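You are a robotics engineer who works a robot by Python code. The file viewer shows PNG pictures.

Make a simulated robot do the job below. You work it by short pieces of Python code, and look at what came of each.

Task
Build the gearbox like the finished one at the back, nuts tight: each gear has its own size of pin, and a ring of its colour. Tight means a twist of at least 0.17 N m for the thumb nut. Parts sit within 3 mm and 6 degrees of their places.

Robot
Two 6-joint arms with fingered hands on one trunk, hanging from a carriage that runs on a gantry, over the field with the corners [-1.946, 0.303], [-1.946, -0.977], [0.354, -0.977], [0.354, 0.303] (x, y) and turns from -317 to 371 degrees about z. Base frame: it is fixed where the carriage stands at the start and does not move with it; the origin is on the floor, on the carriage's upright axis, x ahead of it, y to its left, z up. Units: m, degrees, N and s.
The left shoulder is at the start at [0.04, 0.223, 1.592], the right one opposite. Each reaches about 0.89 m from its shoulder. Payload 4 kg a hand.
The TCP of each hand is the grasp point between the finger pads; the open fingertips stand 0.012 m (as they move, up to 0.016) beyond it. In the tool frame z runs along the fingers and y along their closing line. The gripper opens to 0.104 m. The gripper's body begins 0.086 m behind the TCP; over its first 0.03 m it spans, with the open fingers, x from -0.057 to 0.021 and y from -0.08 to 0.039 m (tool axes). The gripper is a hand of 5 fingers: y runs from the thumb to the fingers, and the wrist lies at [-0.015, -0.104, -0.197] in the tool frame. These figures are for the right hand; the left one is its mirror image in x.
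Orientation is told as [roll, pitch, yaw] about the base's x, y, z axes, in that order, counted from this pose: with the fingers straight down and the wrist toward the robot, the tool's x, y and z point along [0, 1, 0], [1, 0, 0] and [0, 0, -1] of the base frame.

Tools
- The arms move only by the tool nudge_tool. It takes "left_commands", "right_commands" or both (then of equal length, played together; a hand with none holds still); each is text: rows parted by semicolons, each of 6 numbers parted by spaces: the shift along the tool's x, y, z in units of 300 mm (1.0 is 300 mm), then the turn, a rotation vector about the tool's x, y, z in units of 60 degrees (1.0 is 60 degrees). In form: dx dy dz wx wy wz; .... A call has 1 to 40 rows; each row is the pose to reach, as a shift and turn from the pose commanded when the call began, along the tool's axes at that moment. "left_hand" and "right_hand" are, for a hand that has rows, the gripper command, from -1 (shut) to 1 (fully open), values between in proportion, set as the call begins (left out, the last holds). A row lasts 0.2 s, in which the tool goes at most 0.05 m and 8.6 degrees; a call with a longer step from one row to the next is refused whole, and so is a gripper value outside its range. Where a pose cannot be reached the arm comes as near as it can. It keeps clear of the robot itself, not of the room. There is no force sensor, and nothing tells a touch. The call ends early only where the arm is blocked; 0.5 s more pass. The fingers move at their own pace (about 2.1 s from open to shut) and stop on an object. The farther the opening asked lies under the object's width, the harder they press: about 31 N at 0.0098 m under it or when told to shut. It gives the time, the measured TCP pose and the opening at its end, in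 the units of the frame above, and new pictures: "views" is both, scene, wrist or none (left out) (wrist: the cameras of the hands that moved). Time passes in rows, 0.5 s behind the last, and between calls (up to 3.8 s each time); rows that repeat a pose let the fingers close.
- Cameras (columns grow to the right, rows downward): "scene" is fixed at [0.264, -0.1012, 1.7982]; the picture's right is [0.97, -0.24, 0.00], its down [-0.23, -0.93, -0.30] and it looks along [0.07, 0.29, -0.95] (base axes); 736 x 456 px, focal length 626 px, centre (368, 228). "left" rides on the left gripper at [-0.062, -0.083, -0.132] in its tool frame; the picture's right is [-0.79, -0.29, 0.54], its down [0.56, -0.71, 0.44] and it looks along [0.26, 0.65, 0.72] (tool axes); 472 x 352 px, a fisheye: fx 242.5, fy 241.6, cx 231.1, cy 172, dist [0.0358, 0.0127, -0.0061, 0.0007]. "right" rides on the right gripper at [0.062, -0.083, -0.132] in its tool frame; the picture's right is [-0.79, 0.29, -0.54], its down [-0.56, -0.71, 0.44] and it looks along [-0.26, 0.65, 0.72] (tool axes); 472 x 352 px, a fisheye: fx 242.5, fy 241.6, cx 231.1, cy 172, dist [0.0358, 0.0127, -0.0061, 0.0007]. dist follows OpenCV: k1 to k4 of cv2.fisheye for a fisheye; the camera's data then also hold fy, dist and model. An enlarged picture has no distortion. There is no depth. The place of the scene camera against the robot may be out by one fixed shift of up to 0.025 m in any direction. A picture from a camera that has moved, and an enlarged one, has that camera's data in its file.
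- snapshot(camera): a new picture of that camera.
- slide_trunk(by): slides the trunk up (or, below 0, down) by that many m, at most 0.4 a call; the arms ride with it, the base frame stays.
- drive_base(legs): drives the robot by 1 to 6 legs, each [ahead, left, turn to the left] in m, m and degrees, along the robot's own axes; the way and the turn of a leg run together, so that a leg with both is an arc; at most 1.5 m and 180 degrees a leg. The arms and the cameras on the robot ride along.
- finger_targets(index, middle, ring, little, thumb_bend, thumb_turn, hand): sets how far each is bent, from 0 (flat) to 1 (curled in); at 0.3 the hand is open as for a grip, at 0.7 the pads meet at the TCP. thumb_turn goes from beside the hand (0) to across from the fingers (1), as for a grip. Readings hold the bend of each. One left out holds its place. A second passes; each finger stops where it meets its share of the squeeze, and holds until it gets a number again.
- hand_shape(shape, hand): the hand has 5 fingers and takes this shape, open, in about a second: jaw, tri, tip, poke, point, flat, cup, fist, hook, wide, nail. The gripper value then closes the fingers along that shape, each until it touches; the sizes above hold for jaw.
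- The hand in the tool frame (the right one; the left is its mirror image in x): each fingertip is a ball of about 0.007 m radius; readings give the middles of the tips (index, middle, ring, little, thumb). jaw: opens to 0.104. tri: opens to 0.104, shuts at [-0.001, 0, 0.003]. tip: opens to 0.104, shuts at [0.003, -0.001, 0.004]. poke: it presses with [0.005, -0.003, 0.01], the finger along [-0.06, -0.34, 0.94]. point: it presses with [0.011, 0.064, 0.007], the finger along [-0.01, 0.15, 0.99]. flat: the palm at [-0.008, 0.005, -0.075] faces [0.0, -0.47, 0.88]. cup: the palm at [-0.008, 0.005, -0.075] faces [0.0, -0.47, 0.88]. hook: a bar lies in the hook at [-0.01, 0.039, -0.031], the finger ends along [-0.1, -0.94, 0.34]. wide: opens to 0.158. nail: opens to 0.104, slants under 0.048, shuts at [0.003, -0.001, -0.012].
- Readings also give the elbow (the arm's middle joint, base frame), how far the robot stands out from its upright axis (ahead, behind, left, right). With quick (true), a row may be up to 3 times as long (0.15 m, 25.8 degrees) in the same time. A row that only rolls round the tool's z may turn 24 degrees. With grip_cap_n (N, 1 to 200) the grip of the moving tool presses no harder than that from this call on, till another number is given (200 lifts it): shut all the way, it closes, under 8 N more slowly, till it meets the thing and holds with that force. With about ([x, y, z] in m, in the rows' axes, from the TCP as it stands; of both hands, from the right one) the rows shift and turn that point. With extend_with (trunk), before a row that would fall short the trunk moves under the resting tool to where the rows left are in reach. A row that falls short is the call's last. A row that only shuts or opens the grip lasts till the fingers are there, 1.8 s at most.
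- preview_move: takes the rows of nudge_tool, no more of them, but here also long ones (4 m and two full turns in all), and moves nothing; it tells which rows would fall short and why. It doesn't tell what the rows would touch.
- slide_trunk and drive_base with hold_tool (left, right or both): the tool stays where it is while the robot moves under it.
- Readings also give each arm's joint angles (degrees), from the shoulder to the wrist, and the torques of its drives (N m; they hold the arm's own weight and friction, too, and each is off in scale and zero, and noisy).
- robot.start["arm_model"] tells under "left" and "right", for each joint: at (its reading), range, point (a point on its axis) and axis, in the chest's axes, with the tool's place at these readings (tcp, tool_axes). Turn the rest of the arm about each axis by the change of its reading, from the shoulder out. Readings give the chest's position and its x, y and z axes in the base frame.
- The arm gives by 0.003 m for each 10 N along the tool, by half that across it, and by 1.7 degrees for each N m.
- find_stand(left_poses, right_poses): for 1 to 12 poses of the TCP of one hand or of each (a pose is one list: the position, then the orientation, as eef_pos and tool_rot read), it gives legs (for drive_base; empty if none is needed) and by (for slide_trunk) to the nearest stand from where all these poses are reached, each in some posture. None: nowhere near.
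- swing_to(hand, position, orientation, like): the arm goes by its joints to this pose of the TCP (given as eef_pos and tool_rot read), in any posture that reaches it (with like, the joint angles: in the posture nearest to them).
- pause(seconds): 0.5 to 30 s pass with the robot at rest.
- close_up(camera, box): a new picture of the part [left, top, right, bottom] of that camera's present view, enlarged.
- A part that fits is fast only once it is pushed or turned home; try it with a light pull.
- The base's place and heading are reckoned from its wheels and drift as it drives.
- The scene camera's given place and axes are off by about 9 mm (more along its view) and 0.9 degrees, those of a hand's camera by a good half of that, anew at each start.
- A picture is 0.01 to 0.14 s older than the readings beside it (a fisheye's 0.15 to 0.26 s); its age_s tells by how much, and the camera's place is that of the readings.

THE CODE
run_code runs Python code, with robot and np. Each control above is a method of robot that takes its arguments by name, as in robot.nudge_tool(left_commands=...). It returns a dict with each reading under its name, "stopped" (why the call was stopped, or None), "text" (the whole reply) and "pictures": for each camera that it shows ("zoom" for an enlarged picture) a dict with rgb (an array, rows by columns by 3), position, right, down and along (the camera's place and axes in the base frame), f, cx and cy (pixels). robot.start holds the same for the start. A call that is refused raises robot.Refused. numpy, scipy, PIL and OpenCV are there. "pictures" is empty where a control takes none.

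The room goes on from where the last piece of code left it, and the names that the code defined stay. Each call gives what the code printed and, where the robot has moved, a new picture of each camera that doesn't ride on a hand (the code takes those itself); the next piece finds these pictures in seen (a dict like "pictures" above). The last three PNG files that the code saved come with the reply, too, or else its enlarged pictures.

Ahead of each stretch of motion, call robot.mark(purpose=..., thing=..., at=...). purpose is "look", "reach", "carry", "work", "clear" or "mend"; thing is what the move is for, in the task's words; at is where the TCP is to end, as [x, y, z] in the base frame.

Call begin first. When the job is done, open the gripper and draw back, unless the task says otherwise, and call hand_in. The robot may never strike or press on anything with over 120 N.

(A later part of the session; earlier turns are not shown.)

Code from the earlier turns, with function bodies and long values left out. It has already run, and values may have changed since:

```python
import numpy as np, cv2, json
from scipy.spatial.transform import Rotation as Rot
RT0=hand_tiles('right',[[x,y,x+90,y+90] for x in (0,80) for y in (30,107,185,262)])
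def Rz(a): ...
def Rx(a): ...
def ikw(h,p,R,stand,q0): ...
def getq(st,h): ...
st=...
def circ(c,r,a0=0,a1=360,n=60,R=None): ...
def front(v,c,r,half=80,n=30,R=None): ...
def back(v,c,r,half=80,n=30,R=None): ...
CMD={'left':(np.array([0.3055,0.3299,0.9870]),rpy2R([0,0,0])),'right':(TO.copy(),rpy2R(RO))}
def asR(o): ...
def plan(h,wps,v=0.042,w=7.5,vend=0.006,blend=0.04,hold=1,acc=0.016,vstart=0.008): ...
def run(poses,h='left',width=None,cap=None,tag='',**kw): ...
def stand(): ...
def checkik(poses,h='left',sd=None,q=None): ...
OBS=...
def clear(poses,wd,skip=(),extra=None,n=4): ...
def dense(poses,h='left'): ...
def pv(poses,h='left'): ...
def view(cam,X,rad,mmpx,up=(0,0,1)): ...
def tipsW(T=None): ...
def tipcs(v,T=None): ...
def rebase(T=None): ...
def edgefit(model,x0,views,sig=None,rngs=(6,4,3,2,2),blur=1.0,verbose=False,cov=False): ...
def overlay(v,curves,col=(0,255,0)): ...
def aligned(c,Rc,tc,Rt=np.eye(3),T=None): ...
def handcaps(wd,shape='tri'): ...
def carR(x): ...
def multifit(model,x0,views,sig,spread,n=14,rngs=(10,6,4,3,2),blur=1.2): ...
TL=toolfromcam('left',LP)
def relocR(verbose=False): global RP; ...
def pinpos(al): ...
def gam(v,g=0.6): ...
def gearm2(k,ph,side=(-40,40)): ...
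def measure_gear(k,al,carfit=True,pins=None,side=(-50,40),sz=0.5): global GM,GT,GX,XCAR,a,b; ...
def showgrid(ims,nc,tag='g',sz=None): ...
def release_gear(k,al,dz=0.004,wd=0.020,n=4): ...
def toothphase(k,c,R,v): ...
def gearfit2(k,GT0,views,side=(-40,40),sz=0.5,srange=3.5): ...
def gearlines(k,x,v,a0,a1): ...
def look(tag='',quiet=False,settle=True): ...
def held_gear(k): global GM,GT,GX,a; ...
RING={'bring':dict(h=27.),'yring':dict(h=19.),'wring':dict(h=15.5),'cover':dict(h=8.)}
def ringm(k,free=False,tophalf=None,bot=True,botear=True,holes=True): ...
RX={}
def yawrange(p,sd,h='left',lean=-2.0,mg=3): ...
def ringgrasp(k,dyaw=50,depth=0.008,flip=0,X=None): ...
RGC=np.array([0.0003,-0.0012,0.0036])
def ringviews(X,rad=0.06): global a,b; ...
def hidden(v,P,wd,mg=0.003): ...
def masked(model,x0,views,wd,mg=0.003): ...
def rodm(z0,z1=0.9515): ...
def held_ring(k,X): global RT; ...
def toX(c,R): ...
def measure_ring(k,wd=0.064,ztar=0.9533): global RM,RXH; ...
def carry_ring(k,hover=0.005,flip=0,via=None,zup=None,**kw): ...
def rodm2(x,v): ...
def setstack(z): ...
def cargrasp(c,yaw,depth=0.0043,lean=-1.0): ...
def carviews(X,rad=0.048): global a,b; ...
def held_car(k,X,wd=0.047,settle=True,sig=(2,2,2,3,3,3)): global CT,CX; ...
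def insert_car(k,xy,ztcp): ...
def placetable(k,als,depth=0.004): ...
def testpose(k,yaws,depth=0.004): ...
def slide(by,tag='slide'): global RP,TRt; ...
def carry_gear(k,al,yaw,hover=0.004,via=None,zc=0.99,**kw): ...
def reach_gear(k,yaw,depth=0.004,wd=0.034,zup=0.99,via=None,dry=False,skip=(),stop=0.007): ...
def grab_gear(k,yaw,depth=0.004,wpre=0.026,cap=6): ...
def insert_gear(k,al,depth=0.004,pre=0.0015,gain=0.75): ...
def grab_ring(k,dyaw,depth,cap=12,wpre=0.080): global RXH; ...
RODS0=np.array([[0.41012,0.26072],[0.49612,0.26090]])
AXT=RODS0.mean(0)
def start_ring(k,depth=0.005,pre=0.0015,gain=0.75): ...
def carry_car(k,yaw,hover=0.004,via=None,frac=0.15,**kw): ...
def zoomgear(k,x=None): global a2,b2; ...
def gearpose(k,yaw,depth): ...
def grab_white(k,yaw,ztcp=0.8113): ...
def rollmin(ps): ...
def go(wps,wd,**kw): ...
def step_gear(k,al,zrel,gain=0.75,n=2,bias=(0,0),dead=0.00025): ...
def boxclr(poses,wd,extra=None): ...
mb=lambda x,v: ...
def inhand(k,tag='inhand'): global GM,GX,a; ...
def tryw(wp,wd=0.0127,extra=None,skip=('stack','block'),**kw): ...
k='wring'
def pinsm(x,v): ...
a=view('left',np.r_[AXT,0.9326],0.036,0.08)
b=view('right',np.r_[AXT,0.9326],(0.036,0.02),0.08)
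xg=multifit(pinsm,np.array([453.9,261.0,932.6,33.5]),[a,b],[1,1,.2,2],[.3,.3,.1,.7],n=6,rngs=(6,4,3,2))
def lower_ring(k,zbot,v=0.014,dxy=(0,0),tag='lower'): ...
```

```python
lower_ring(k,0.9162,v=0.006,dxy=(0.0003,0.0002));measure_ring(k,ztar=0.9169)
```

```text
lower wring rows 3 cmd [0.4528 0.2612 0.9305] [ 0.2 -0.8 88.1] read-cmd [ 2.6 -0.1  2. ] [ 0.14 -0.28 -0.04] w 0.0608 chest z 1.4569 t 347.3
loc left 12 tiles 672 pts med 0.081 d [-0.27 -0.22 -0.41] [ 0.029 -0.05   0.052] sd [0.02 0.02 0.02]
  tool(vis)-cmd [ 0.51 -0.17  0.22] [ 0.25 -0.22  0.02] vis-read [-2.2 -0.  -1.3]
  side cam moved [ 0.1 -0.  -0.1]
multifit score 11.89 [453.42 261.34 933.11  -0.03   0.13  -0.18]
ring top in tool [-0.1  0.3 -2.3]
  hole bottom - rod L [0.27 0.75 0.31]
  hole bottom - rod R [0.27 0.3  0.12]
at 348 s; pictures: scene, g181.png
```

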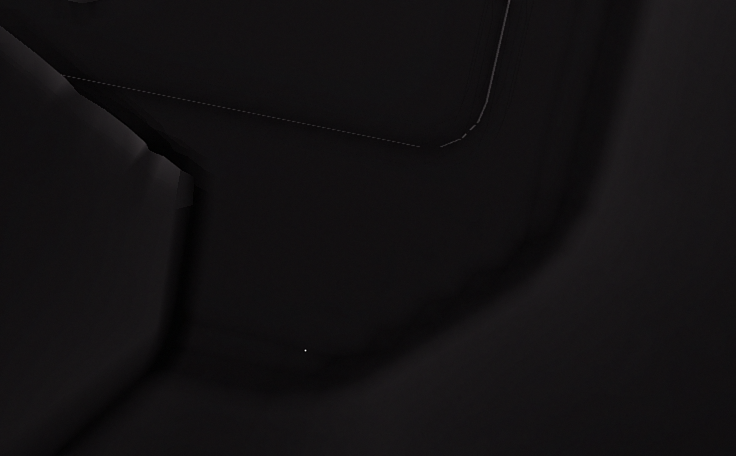

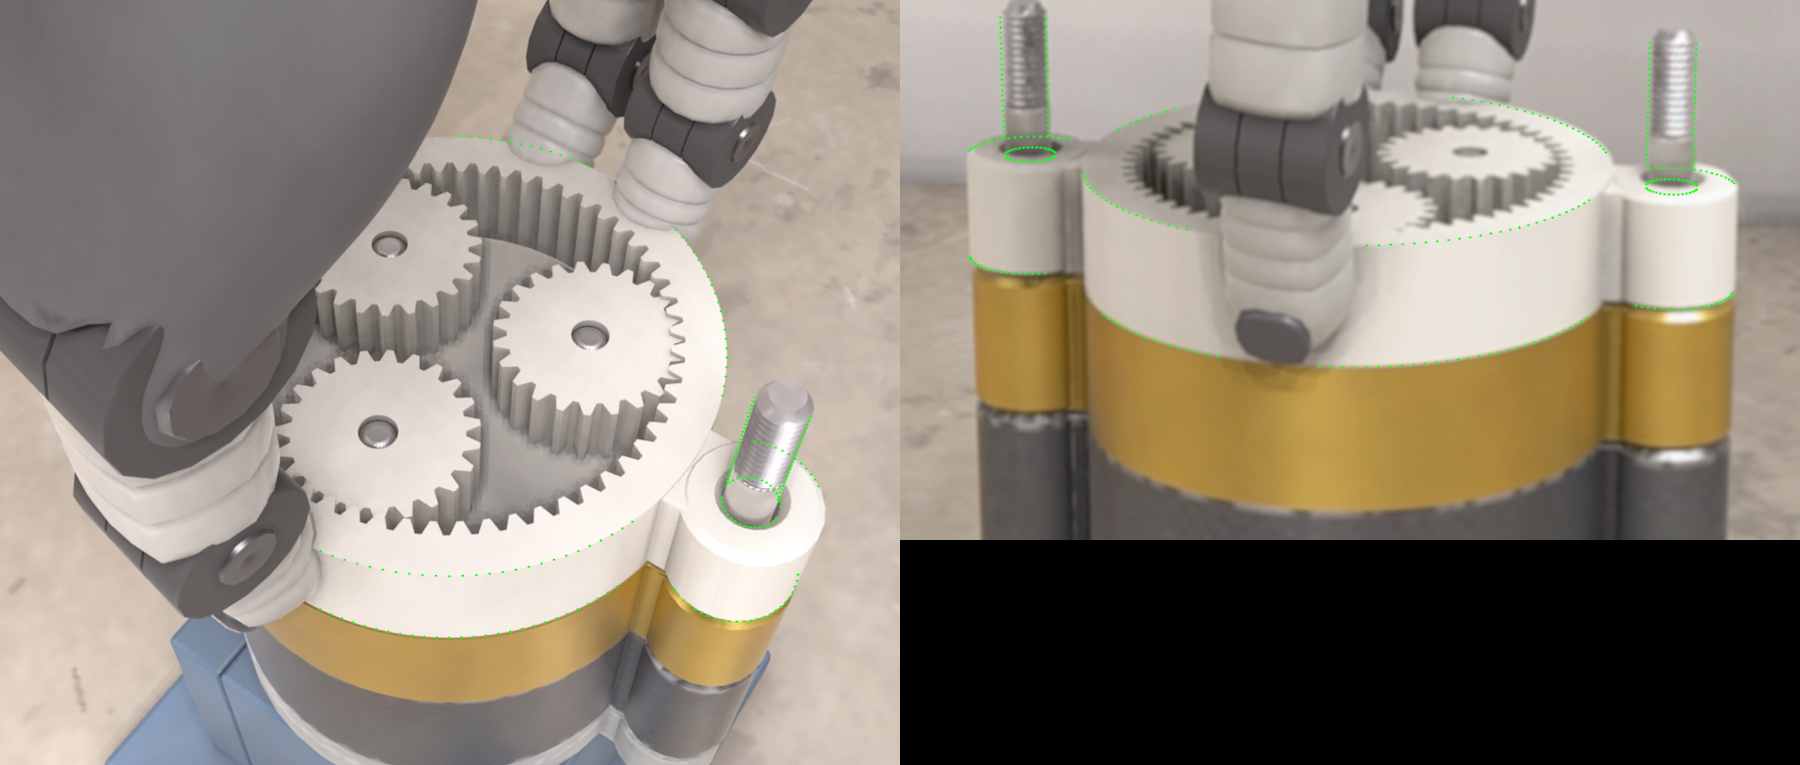

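```python
ims=[]
for cam,X_,rad,mm in (('right',(0.585,0.3576,0.81),(0.065,0.035),0.15),('right',(0.605,0.54,0.96),(0.075,0.075),0.2),('right',(0.681,0.118,0.81),(0.03,0.025),0.07),('left',(0.585,0.3576,0.81),(0.065,0.055),0.15)):
    try:
        v=view(cam,np.array(X_),rad,mm);ims.append(gam(overlay(v,[]),0.75))
    except Exception as e: print(cam,X_,e)
showgrid(ims,2)
```

```text
at 348 s; pictures: g182.png
```

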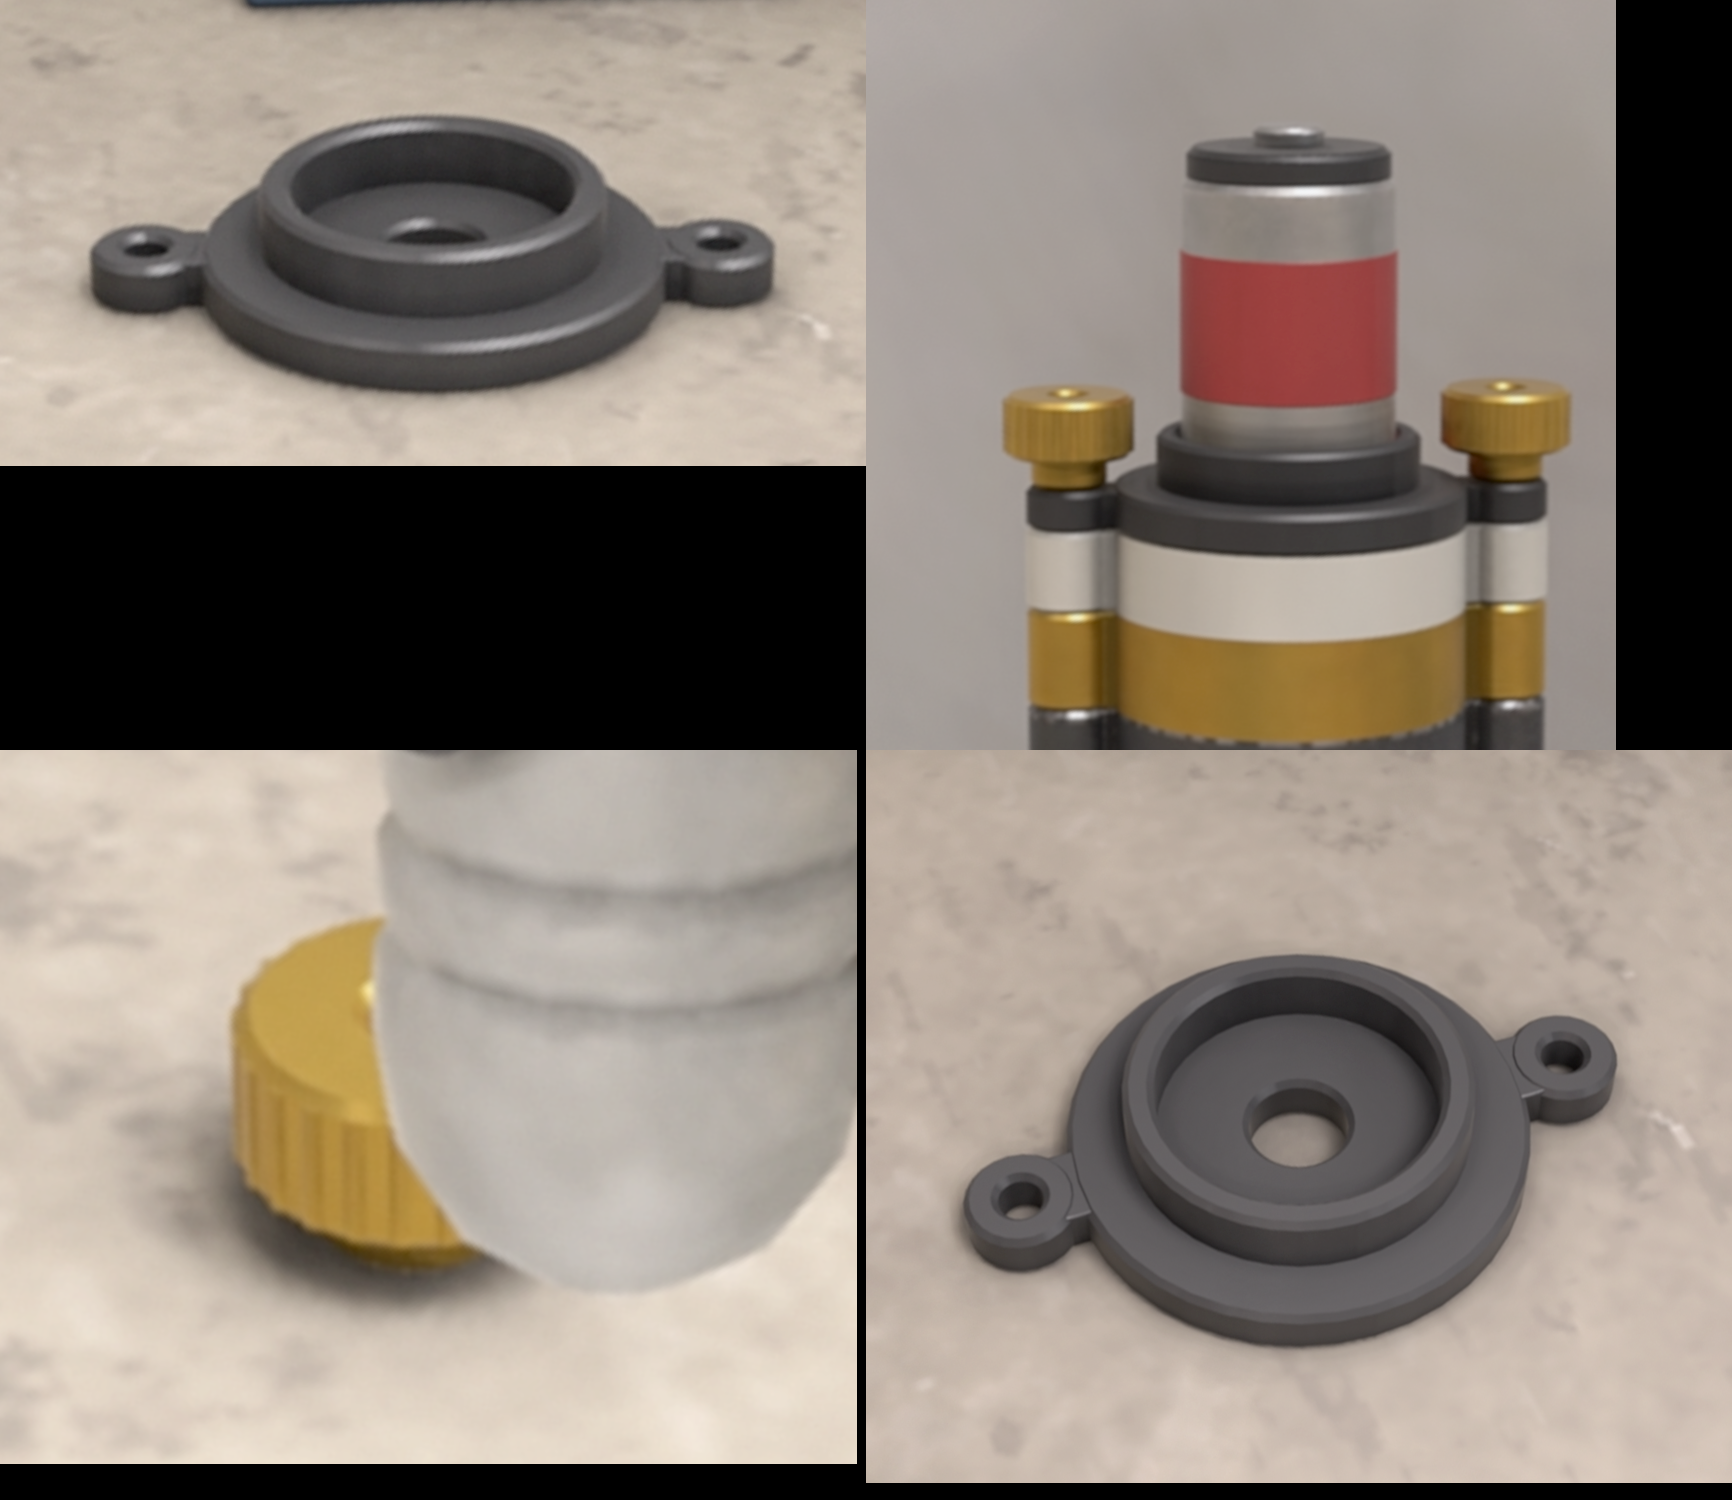

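```python
ZTOP=0.9331;setstack(ZTOP)
for kk in [q for q in OBS if q=='carrier' or q.startswith('gw')]: OBS.pop(kk)
def coverm(free=False,plate=True,ears=True):
    base=ringm('cover')
    def m(x,v):
        c=x[:3]/1e3;R=carR(x);z=R[:,2]
        hc,ro,ri,rh=(x[6:10] if free else COV)/1e3;cv=0.0012
        cs=base(x[:6],v) if plate else []
        cs=cs+[back(v,c+z*(hc-cv),ro,70,30,R),front(v,c,ro,70,30,R),back(v,c,ri,55,24,R),front(v,c+z*hc,ri+cv,50,24,R)]
        return cs
    return m
COV=np.array([10,26,21,8.])
a=view('left',np.array([0.585,0.3576,0.81]),(0.065,0.055),0.14);b=view('right',np.array([0.585,0.3576,0.81]),(0.065,0.035),0.14)
m=coverm(True);xc=edgefit(m,np.r_[RX['cover'],COV],[a,b],sig=[2,2,.2,.1,.1,2,1,1,1,1],rngs=(8,5,3,2),verbose=True)
showgrid([gam(overlay(v,m(xc,v)),0.6) for v in(a,b)],2)
def cgrasp(X,dyaw,zb=0.0072,lean=-1.0):
    R=asR(X[5]+dyaw)@Rx(lean);return X[:3]/1e3+[0,0,zb]-R@RGC,R
for dy in [40,50,60,70,80,90,100,110,120,130]:
    g_,Rg=cgrasp(RX['cover'],dy)
    P,r,nm=handcaps(0.062);W=g_+P@Rg.T;best={}
    for kk,(x,y,ro,z) in OBS.items():
        if kk=='cover':continue
        dr=np.hypot(W[:,0]-x,W[:,1]-y)-ro;dz=W[:,2]-z;d=np.where((dr>0)&(dz>0),np.hypot(dr,dz),np.maximum(dr,dz))-r;best[kk]=(round(d.min()*1e3,1),nm[d.argmin()])
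    o=sorted(best.items(),key=lambda kv:kv[1][0])[:2];out=[]
    for zc in (1.4568,1.44,1.42,1.40):
        sd=list(stand());sd[3]=zc
        q,e=ikw('left',g_,Rg,sd,getq(st,'left'));out.append('%.4f %s'%(e,q.round(0)[1:3]))
    print(dy,[(a_,float(b_[0]),b_[1]) for a_,b_ in o],out)
print(stand())
```

```text
fit [584.96 357.66 808.25   0.52  -0.09  -3.9   10.7   25.69  21.39   8.  ] sd [0.01 0.02 0.01 0.02 0.02 0.03 0.02 0.02 0.02 1.  ] rms 0.67 used [0.99, 0.84]
40 [('rodR', 17.7, 'wrist'), ('stack', 24.0, 'wrist')] ['0.0000 [13. 37.]', '0.0000 [13. 45.]', '0.0000 [14. 52.]', '0.0001 [14. 58.]']
50 [('rodR', 9.4, 'wrist'), ('earR', 21.4, 'wrist')] ['0.0000 [11. 33.]', '0.0000 [12. 41.]', '0.0000 [12. 49.]', '0.0000 [13. 55.]']
60 [('rodR', 6.3, 'wrist'), ('earR', 18.7, 'wrist')] ['0.0000 [10. 27.]', '0.0000 [10. 37.]', '0.0000 [11. 45.]', '0.0000 [11. 52.]']
70 [('rodR', 9.2, 'wrist'), ('earR', 20.2, 'wrist')] ['0.0000 [ 9. 18.]', '0.0000 [ 9. 30.]', '0.0000 [ 9. 40.]', '0.0000 [10. 47.]']
80 [('rodR', 17.2, 'wrist'), ('earR', 25.7, 'wrist')] ['0.0640 [9. 2.]', '0.0001 [ 8. 21.]', '0.0000 [ 8. 33.]', '0.0000 [ 9. 41.]']
90 [('rodR', 28.6, 'wrist'), ('earR', 34.5, 'wrist')] ['0.0254 [7. 2.]', '0.0039 [8. 2.]', '0.0000 [ 8. 22.]', '0.0000 [ 8. 33.]']
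100 [('rodR', 41.6, 'wrist'), ('earR', 44.0, 'palm3')] ['0.0305 [ 6. 22.]', '0.0190 [ 7. 22.]', '0.0128 [7. 7.]', '0.0000 [ 7. 20.]']
110 [('earR', 51.6, 'palm3'), ('rodR', 54.7, 'palm3')] ['0.0436 [ 6. 22.]', '0.0327 [ 6. 22.]', '0.0203 [ 7. 22.]', '0.0647 [ 7. 22.]']
120 [('earR', 60.3, 'palm2'), ('rodR', 64.3, 'palm3')] ['0.0570 [ 6. 22.]', '0.0467 [ 6. 22.]', '0.0347 [ 6. 22.]', '0.0233 [ 7. 22.]']
130 [('earR', 62.6, 'palm2'), ('rodR', 68.4, 'palm2')] ['0.0704 [ 6. 22.]', '0.0606 [ 6. 22.]', '0.0491 [ 7. 22.]', '0.0380 [ 7. 22.]']
(0.0443, -0.1164, 1.4, 1.4568)
at 348 s; pictures: g183.png
```

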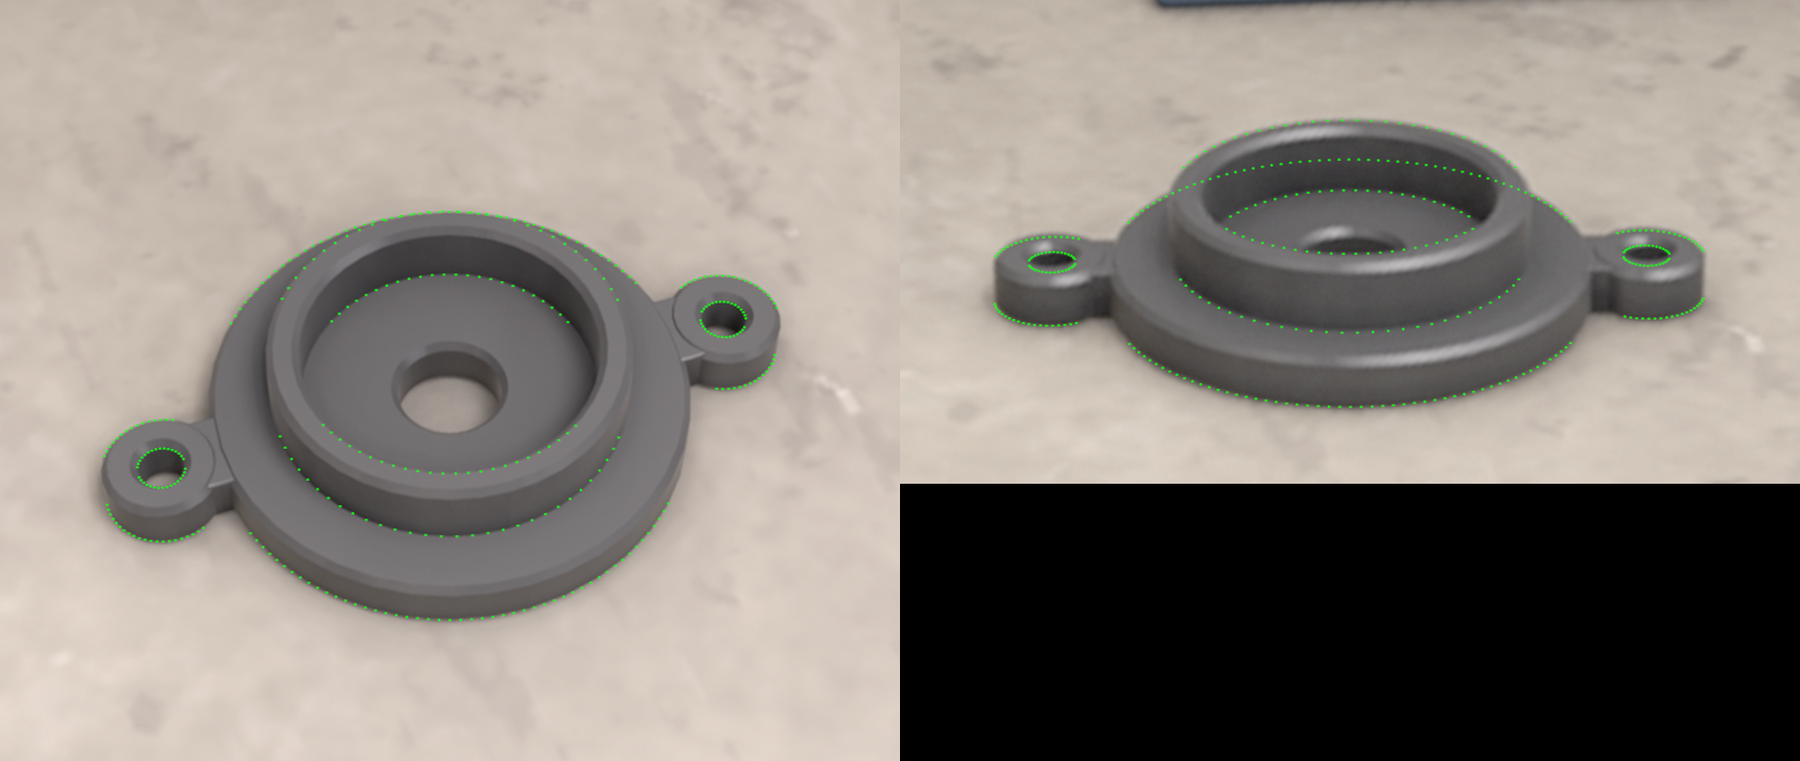

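```python
COV=np.array([10.3,26,21,8.]);RX['cover']=np.array([584.98,357.65,808.4,0,0,-3.9])
rebase();p0,R0=CMD['left'];g_,Rg=cgrasp(RX['cover'],42)
wp=[(p0+[0,0,0.05],R0),((0.56,0.345,0.975),[0,0,55]),(g_+[0.002,0.002,0.09],Rg),(g_+[0,0,0.016],Rg)]
ps=[(p0,R0)]*2+plan('left',wp,blend=[0.025,0.05,0.03],hold=0);print(len(ps),rollmin(ps));checkik(ps)
o=clear(dense(ps),0.076,skip=('cover','stack'));o2=clear(dense(ps)[40:],0.076,skip=('cover',));tx=pv(ps);print(tx)
assert o[0][1][0]>0.006 and 'fall short' not in tx
robot.mark(purpose='clear',thing='white ring',at=list(p0+[0,0,0.05]))
run(ps[:2],width=0.076,cap=10,tag='release')
robot.mark(purpose='reach',thing='cover',at=list(g_))
run(ps[2:],tag='reach cover')
look('cover');relocR();X=RX['cover'];a=view('left',X[:3]/1e3+[0,0,0.002],(0.065,0.055),0.144);b=view('right',X[:3]/1e3+[0,0,0.012],(0.065,0.04),0.144);m=masked(coverm(),X,[a,b],0.076)
X2=edgefit(m,X,[a,b],sig=[2,2,.15,.3,.3,2],rngs=(8,5,3,2),verbose=True)
showgrid([gam(overlay(v,m(X2,v)+tipcs(v)),0.7) for v in(a,b)],2)
```

```text
15 [-1.8 -1.8 -1.8 -1.4  1.   4.5  7.8 10.9 13.2 14.4 15.  14.3 13.5 13.  12.7]
ik: err 0.0000 margin 20.5 maxstep 9.1 min|j6| 35 end [ 21.  13.  44. -16. -35.  46.]
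clear: rodL 13.8(ring), rodR 14.4(thumb), earL 29.6(ring), earR 34.3(thumb)
clear: rodR 27.1(wrist), stack 36.0(wrist), earR 38.3(wrist), rodL 63.4(wrist)
every row is in reach
release rows 2 cmd [0.4533 0.2611 0.9308] [-0.  -1.  88.2] read-cmd [1.5 0.1 0.1] [-0.    0.04 -0.05] w 0.0781 chest z 1.4568 t 349.3
reach cover rows 13 cmd [0.5861 0.3581 0.8352] [ 0.  -1.  38.1] read-cmd [ 1.5 -2.4 -3.6] [-0.05  0.22  0.2 ] w 0.0781 chest z 1.4568 t 352.3
loc left 13 tiles 403 pts med 0.071 d [-0.09 -0.56 -2.07] [-0.019  0.     0.043] sd [0.02 0.02 0.02]
  tool(vis)-cmd [ 0.24 -1.56 -3.63] [-0.06  0.1   0.19] vis-read [-1.   0.9 -0.2]
  side cam moved [-0.1  0.1  0. ]
fit [584.98 357.48 808.46   0.78   0.02  -3.99] sd [0.01 0.02 0.01 0.02 0.02 0.04] rms 0.76 used [0.99, 0.86]
at 353 s; pictures: scene, g184.png
```

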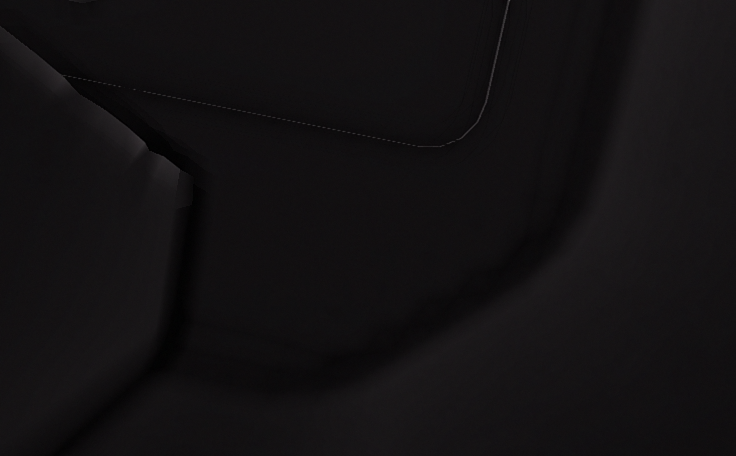

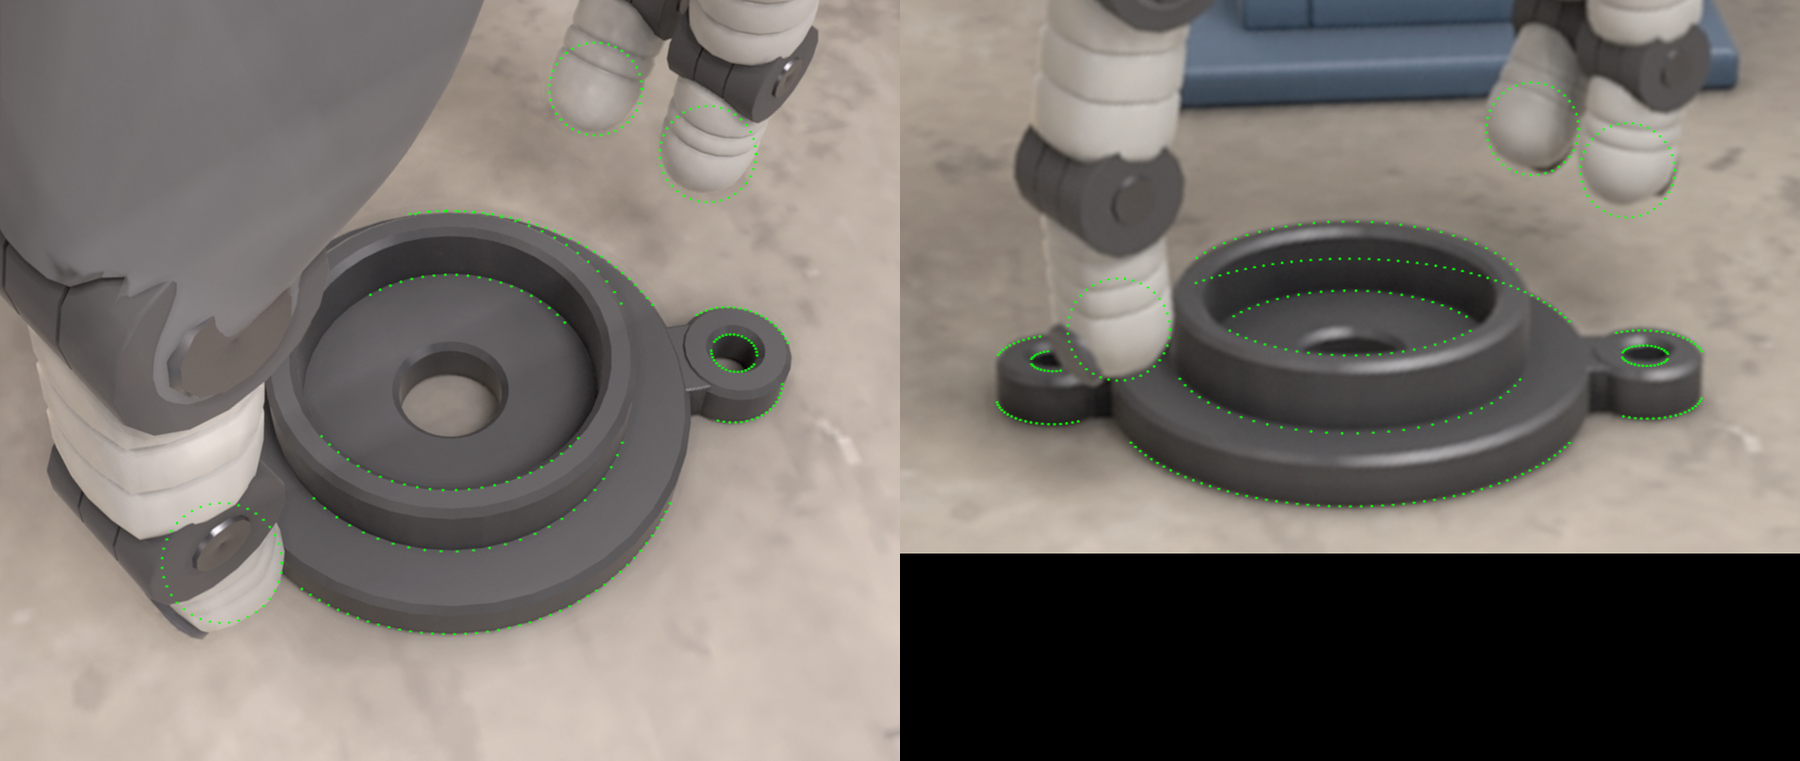

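```python
rebase();g_,Rg=cgrasp(RX['cover'],42,zb=0.0068,lean=0.0);print(g_)
run(plan('left',[(g_,Rg)],hold=0,v=0.008,acc=0.004,vend=0.003),width=0.066,tag='down')
def seecover(tag,wd,fit=False):
    global a,b,X2
    look(tag);relocR();X=RX['cover'];a=view('left',X[:3]/1e3+[0,0,0.002],(0.055,0.048),0.122);b=view('right',X[:3]/1e3+[0,0,0.008],(0.055,0.032),0.122);m=masked(coverm(),X,[a,b],wd)
    X2=edgefit(m,X,[a,b],sig=[2,2,.15,.3,.3,2],rngs=(8,5,3,2),verbose=True)
    print('cover in tool',(TL[1].T@(X2[:3]/1e3-TL[0])*1e3).round(1),'tips',(np.array(tipsW())*1e3).round(1) if False else '')
    showgrid([gam(overlay(v,m(X2,v)+tipcs(v)),0.7) for v in(a,b)],2)
seecover('cover pre',0.066)
```

```text
[0.5861 0.3582 0.8188]
down rows 3 cmd [0.5861 0.3582 0.8188] [ 0.   0.  38.1] read-cmd [-0.2 -0.9  2.4] [-0.4   0.19 -0.3 ] w 0.0633 chest z 1.4568 t 353.9
loc left 13 tiles 393 pts med 0.073 d [-0.44  0.29 -0.56] [-0.024 -0.015 -0.074] sd [0.02 0.02 0.02]
  tool(vis)-cmd [-0.47 -0.21  0.5 ] [-0.26  0.05 -0.35] vis-read [-0.7  0.8 -2.1]
  side cam moved [-0. -0. -0.]
fit [585.04 357.57 808.41   0.84   0.01  -4.04] sd [0.01 0.02 0.01 0.02 0.02 0.03] rms 0.77 used [0.97, 0.86]
cover in tool [ 0.1 -0.7 10.9] tips
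at 354 s; pictures: scene, g185.png
```

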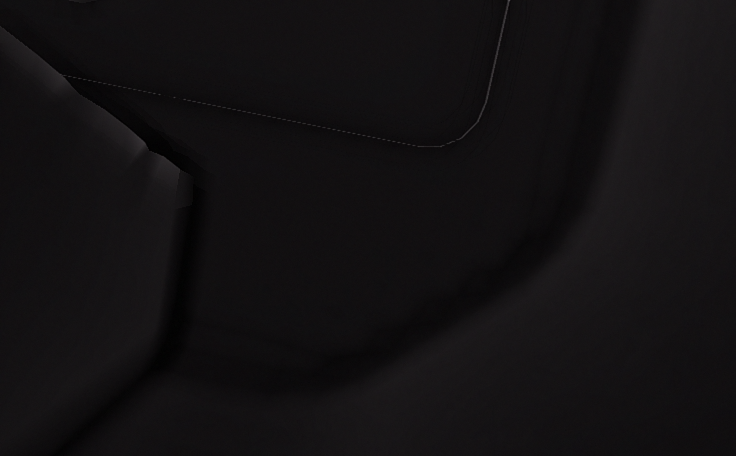

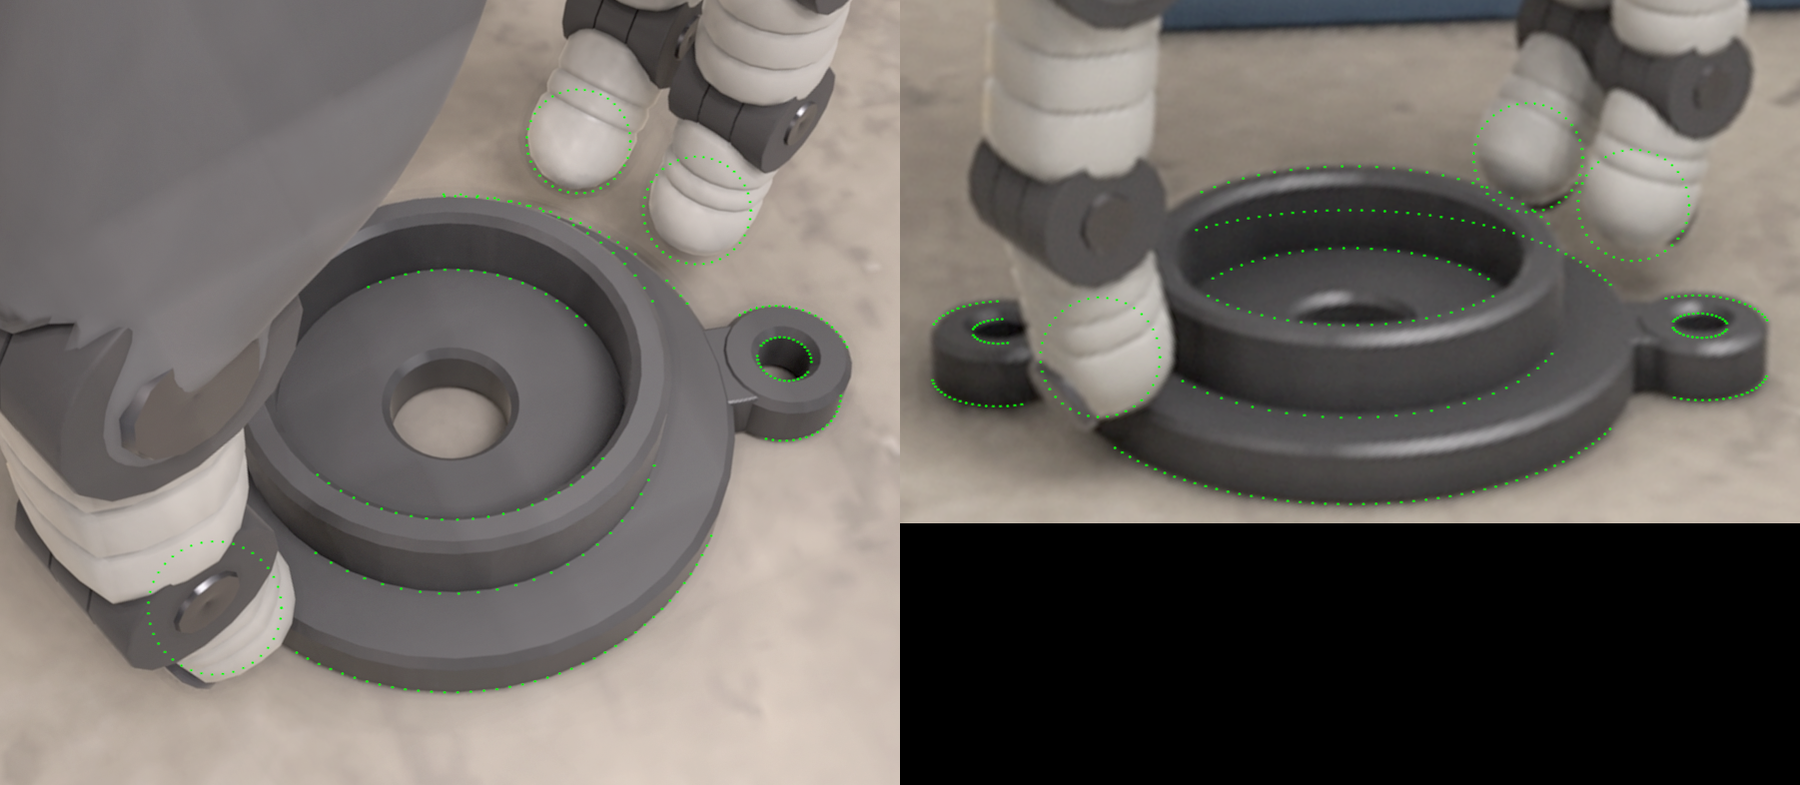

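```python
t,Rc=CMD['left'];Rn=Rc@Rx(0.9);tn=t-[0,0,0.0006]
run([(tn,Rn)]*4,width=0.0,cap=7,tag='close');print(st['left_fingertips'])
seecover('cover held',0.048)
```

```text
close rows 4 cmd [0.5861 0.3582 0.8182] [-0.   0.9 38.1] read-cmd [-0.5 -0.4  2.9] [ 0.  -0.  -0.3] w 0.0496 chest z 1.4568 t 355.6
[[-0.008, 0.0291, 0.0035], [0.0097, 0.0324, 0.0043], [0.0259, -0.0063, -0.0539], [0.0422, -0.0099, -0.0612], [-0.0003, -0.0343, 0.0025]]
loc left 13 tiles 403 pts med 0.076 d [-0.99  0.46  0.12] [-0.023  0.007 -0.007] sd [0.02 0.02 0.02]
  tool(vis)-cmd [-1.11  0.36  0.99] [-0.04 -0.12 -0.34] vis-read [-1.5  1.4 -0.8]
  side cam moved [0.1 0.  0.1]
fit [585.17 358.23 808.47   0.84   0.02  -4.16] sd [0.01 0.01 0.01 0.02 0.02 0.03] rms 0.78 used [0.99, 0.86]
cover in tool [-0.3  0.1 10.7] tips
at 356 s; pictures: scene, g186.png
```

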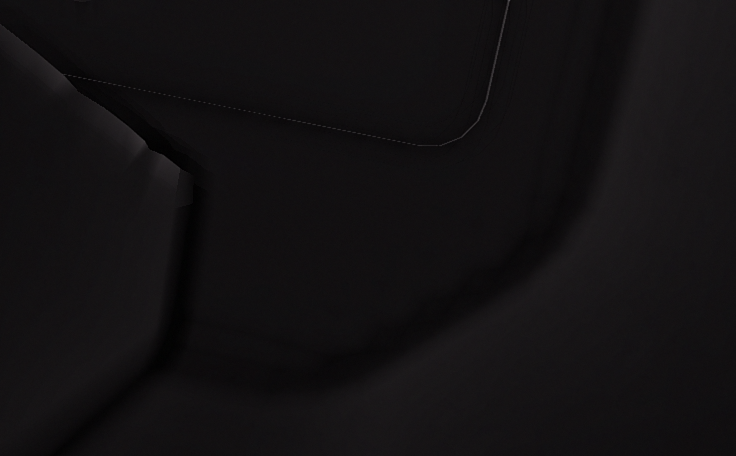

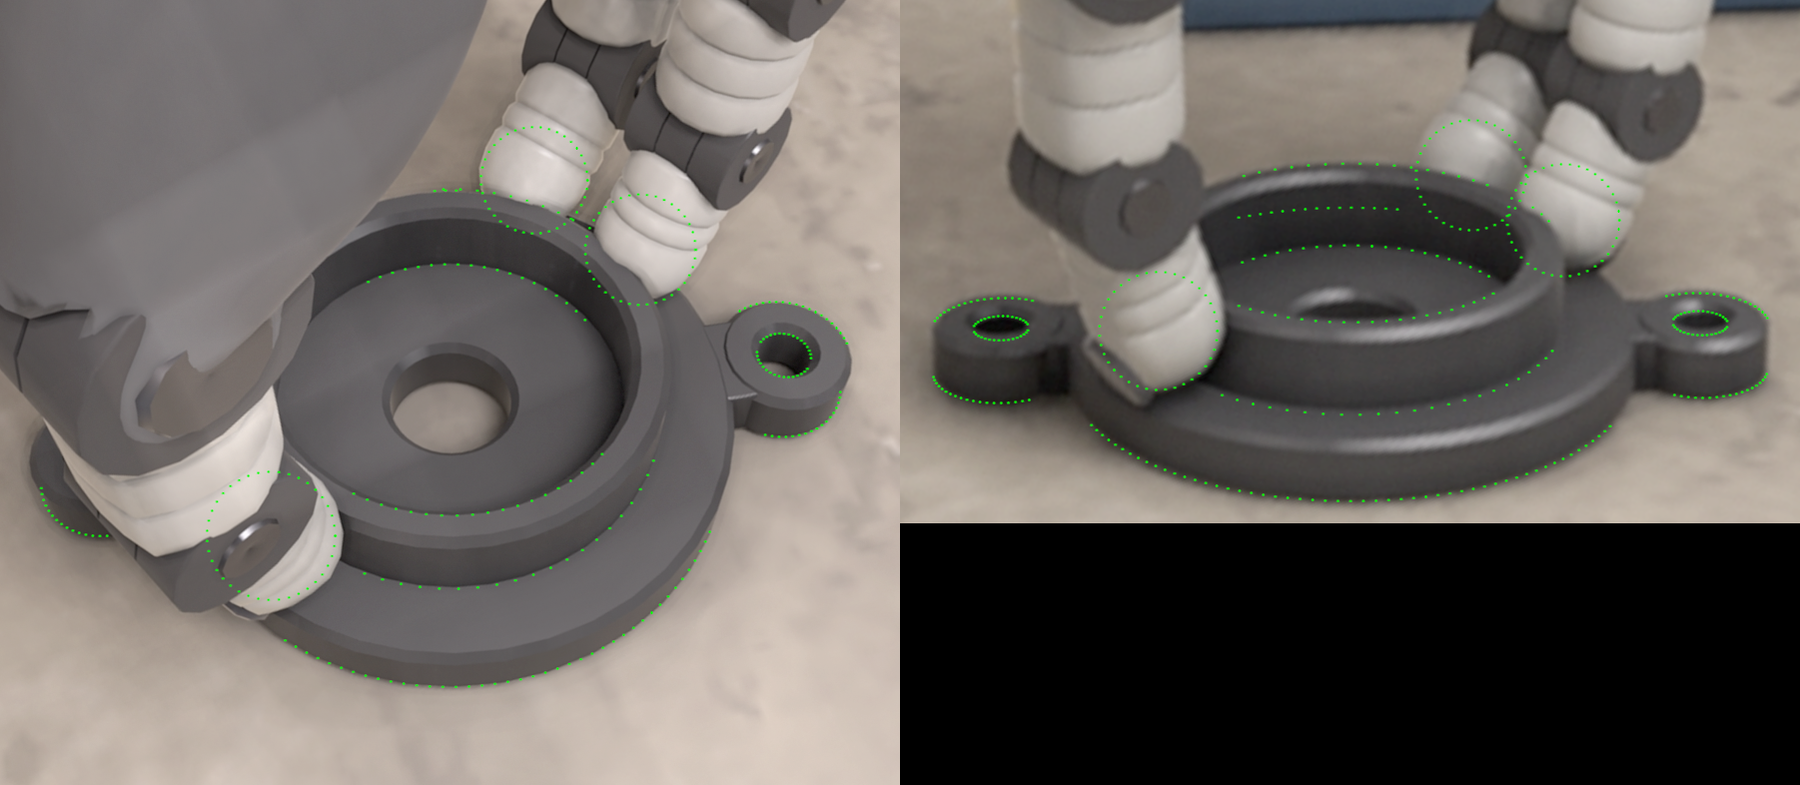

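```python
print(st['left_fingertips'],st['left_gripper_width'])
c=X2[:3]/1e3;ims=[]
for cam,yy in (('left',0.030),('right',0.030),('left',-0.030),('right',-0.030)):
    v=view(cam,TL[0]+TL[1]@[0,yy,0.004],(0.022,0.018),0.05);ims.append(gam(overlay(v,tipcs(v)),0.6))
showgrid(ims,2)
```

```text
[[-0.008, 0.0291, 0.0035], [0.0095, 0.0301, 0.0032], [0.0261, -0.006, -0.06], [0.0413, -0.0108, -0.0649], [0.0002, -0.0308, 0.0031]] 0.0457
at 356 s; pictures: g187.png
```

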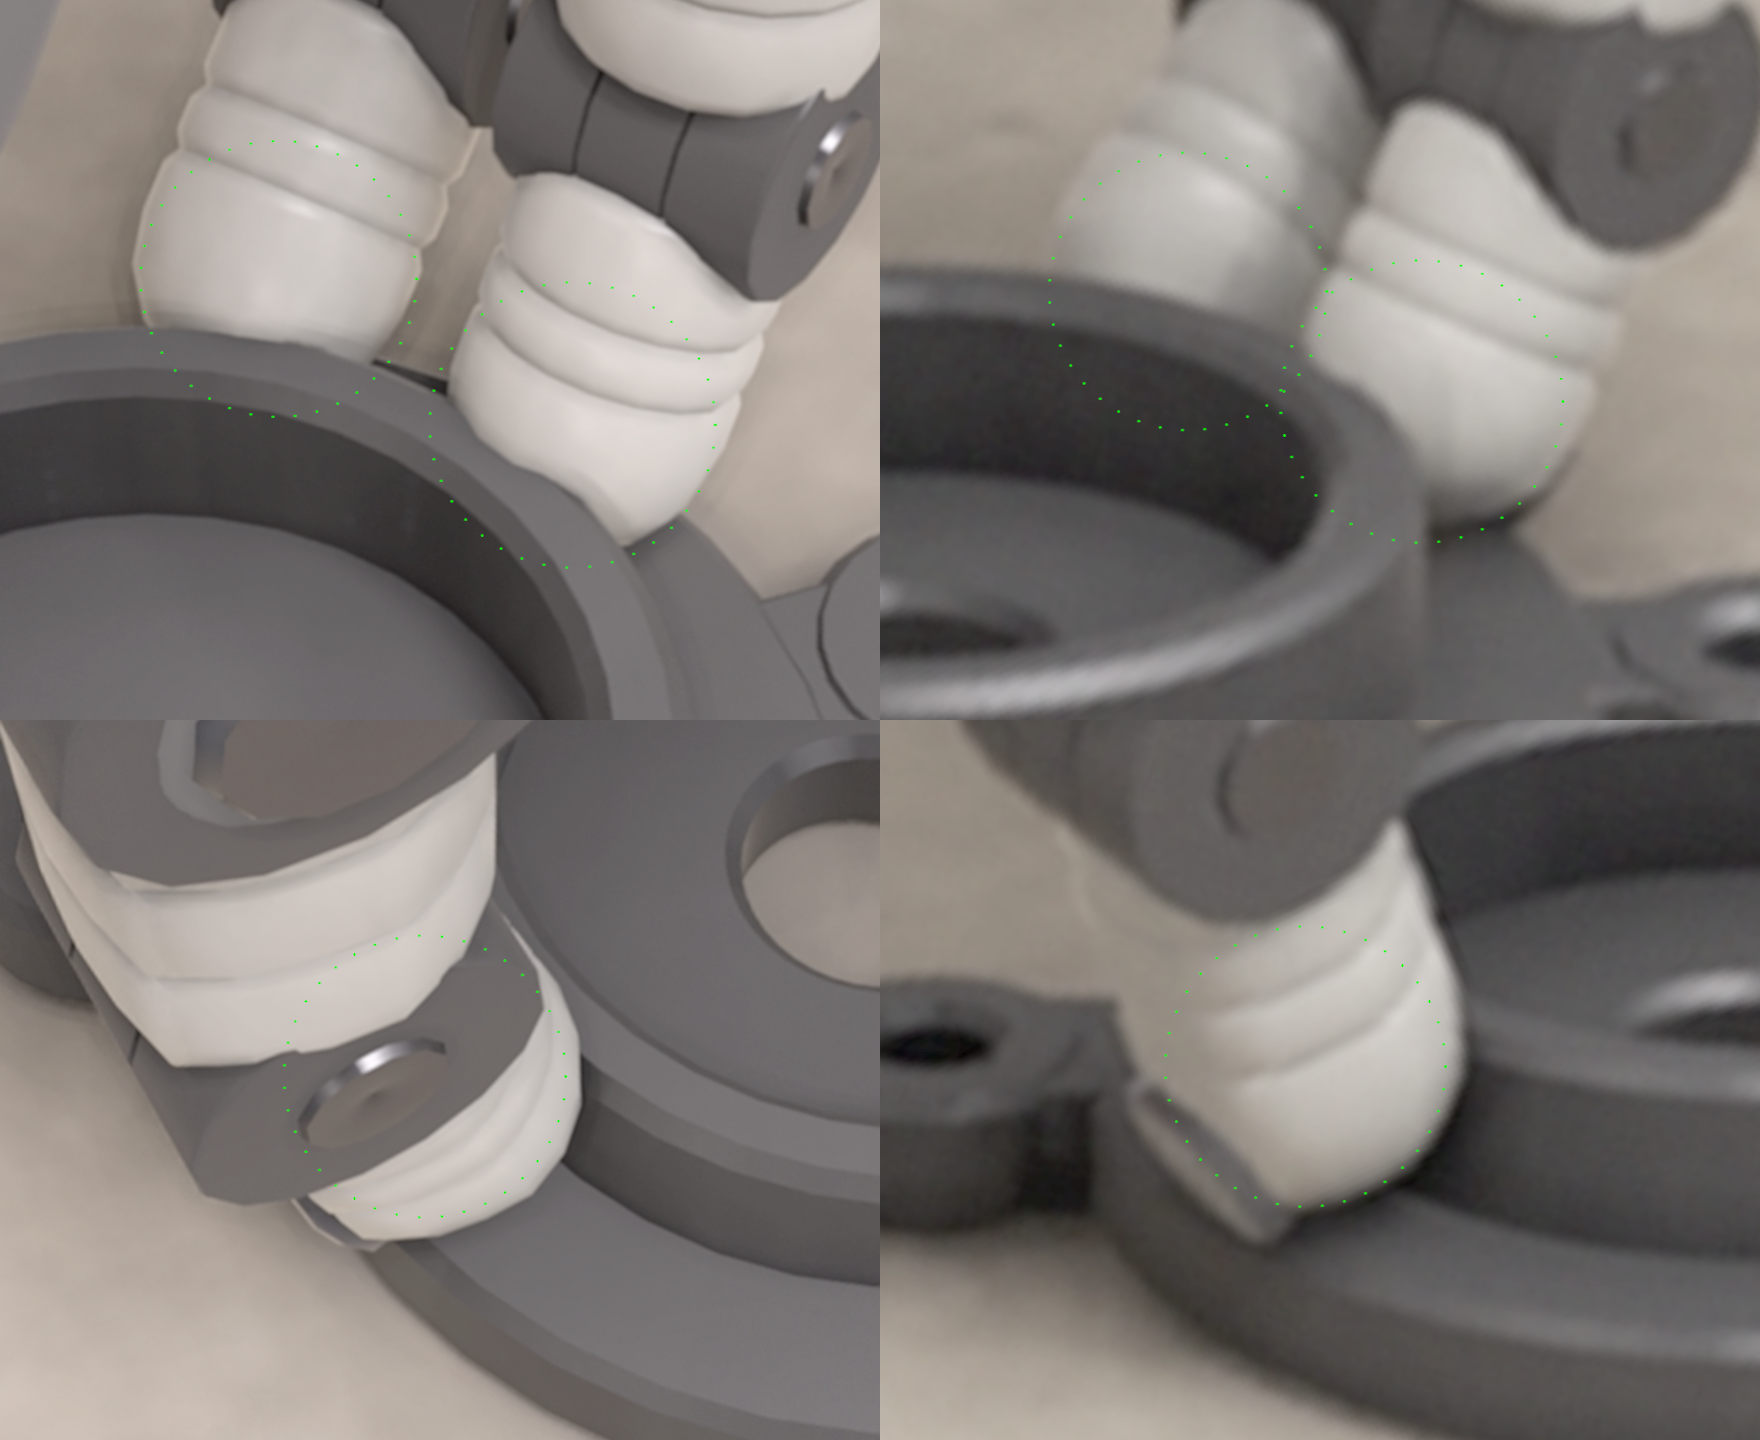

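```python
k='cover';held_ring(k,X2);OBS.pop('cover')
robot.mark(purpose='carry',thing='cover',at=[AXT[0],AXT[1],0.952])
t,Rc=CMD['left'];run(plan('left',[(t+[0,0,0.015],Rc)],hold=0,v=0.006,vstart=0.002,acc=0.003,vend=0.003),tag='lift cover')
def measure_cover(tag='cover',wd=0.046,ztar=0.9533,rods=True):
    global RXH,RM,a,b
    look(tag);relocR();X=toX(TL[0]+TL[1]@RT[0],TL[1]@RT[1]);c=X[:3]/1e3
    a=view('left',c,(0.06,0.051),0.133);b=view('right',c-[0,0,0.002],(0.06,0.036),0.133);m=masked(coverm(),X,[a,b],wd)
    RXH=multifit(m,X,[a,b],[2,2,2,3,3,3],[.4,.4,.4,.7,.7,.7],n=8,rngs=(8,5,3,2));RM=m;held_ring('cover',RXH)
    R=carR(RXH);sg=1 if R[0,0]>0 else -1;ex=lambda v:[]
    print('  tilt in tool',np.degrees(Rot.from_matrix(RT[1]@RT0[1].T).as_rotvec()).round(2),'shift',((RT[0]-RT0[0])*1e3).round(2),'w',st['left_gripper_width'])
    if rods:
        for i,s_ in enumerate((-sg,sg)): print('  hole bottom - rod',['L','R'][i],((RXH[:3]/1e3+R@[s_*0.043,0,-0.008]-np.r_[RODS0[i],ztar])*1e3).round(2))
        rm=masked(rodm(0.936,0.9515),np.zeros(3),[a,b],wd);ex=lambda v:rm(np.zeros(3),v)
    showgrid([gam(overlay(v,m(RXH,v)+ex(v)),0.7) for v in(a,b)],2)
RT0=RT
measure_cover(rods=False)
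```

```text
ring top in tool [-0.3  0.1 10.7]
lift cover rows 4 cmd [0.5861 0.3582 0.8332] [-0.   0.9 38.1] read-cmd [1.1 0.5 1.7] [ 0.  -0.  -0.4] w 0.0453 chest z 1.4568 t 357.2
loc left 13 tiles 413 pts med 0.074 d [-0.51  0.11  0.36] [-0.034 -0.075 -0.049] sd [0.02 0.02 0.02]
  tool(vis)-cmd [-0.35  0.7   1.4 ] [-0.07 -0.08 -0.36] vis-read [-0.3  0.2 -1.2]
  side cam moved [-0.1 -0.1  0. ]
multifit score 13.69 [585.5  358.61 823.51   1.61   1.1   -4.1 ]
ring top in tool [-0.  -0.2 11.1]
  tilt in tool [ 0.32  1.27 -0.11] shift [ 0.29 -0.3   0.37] w 0.0453
at 358 s; pictures: scene, g188.png
```

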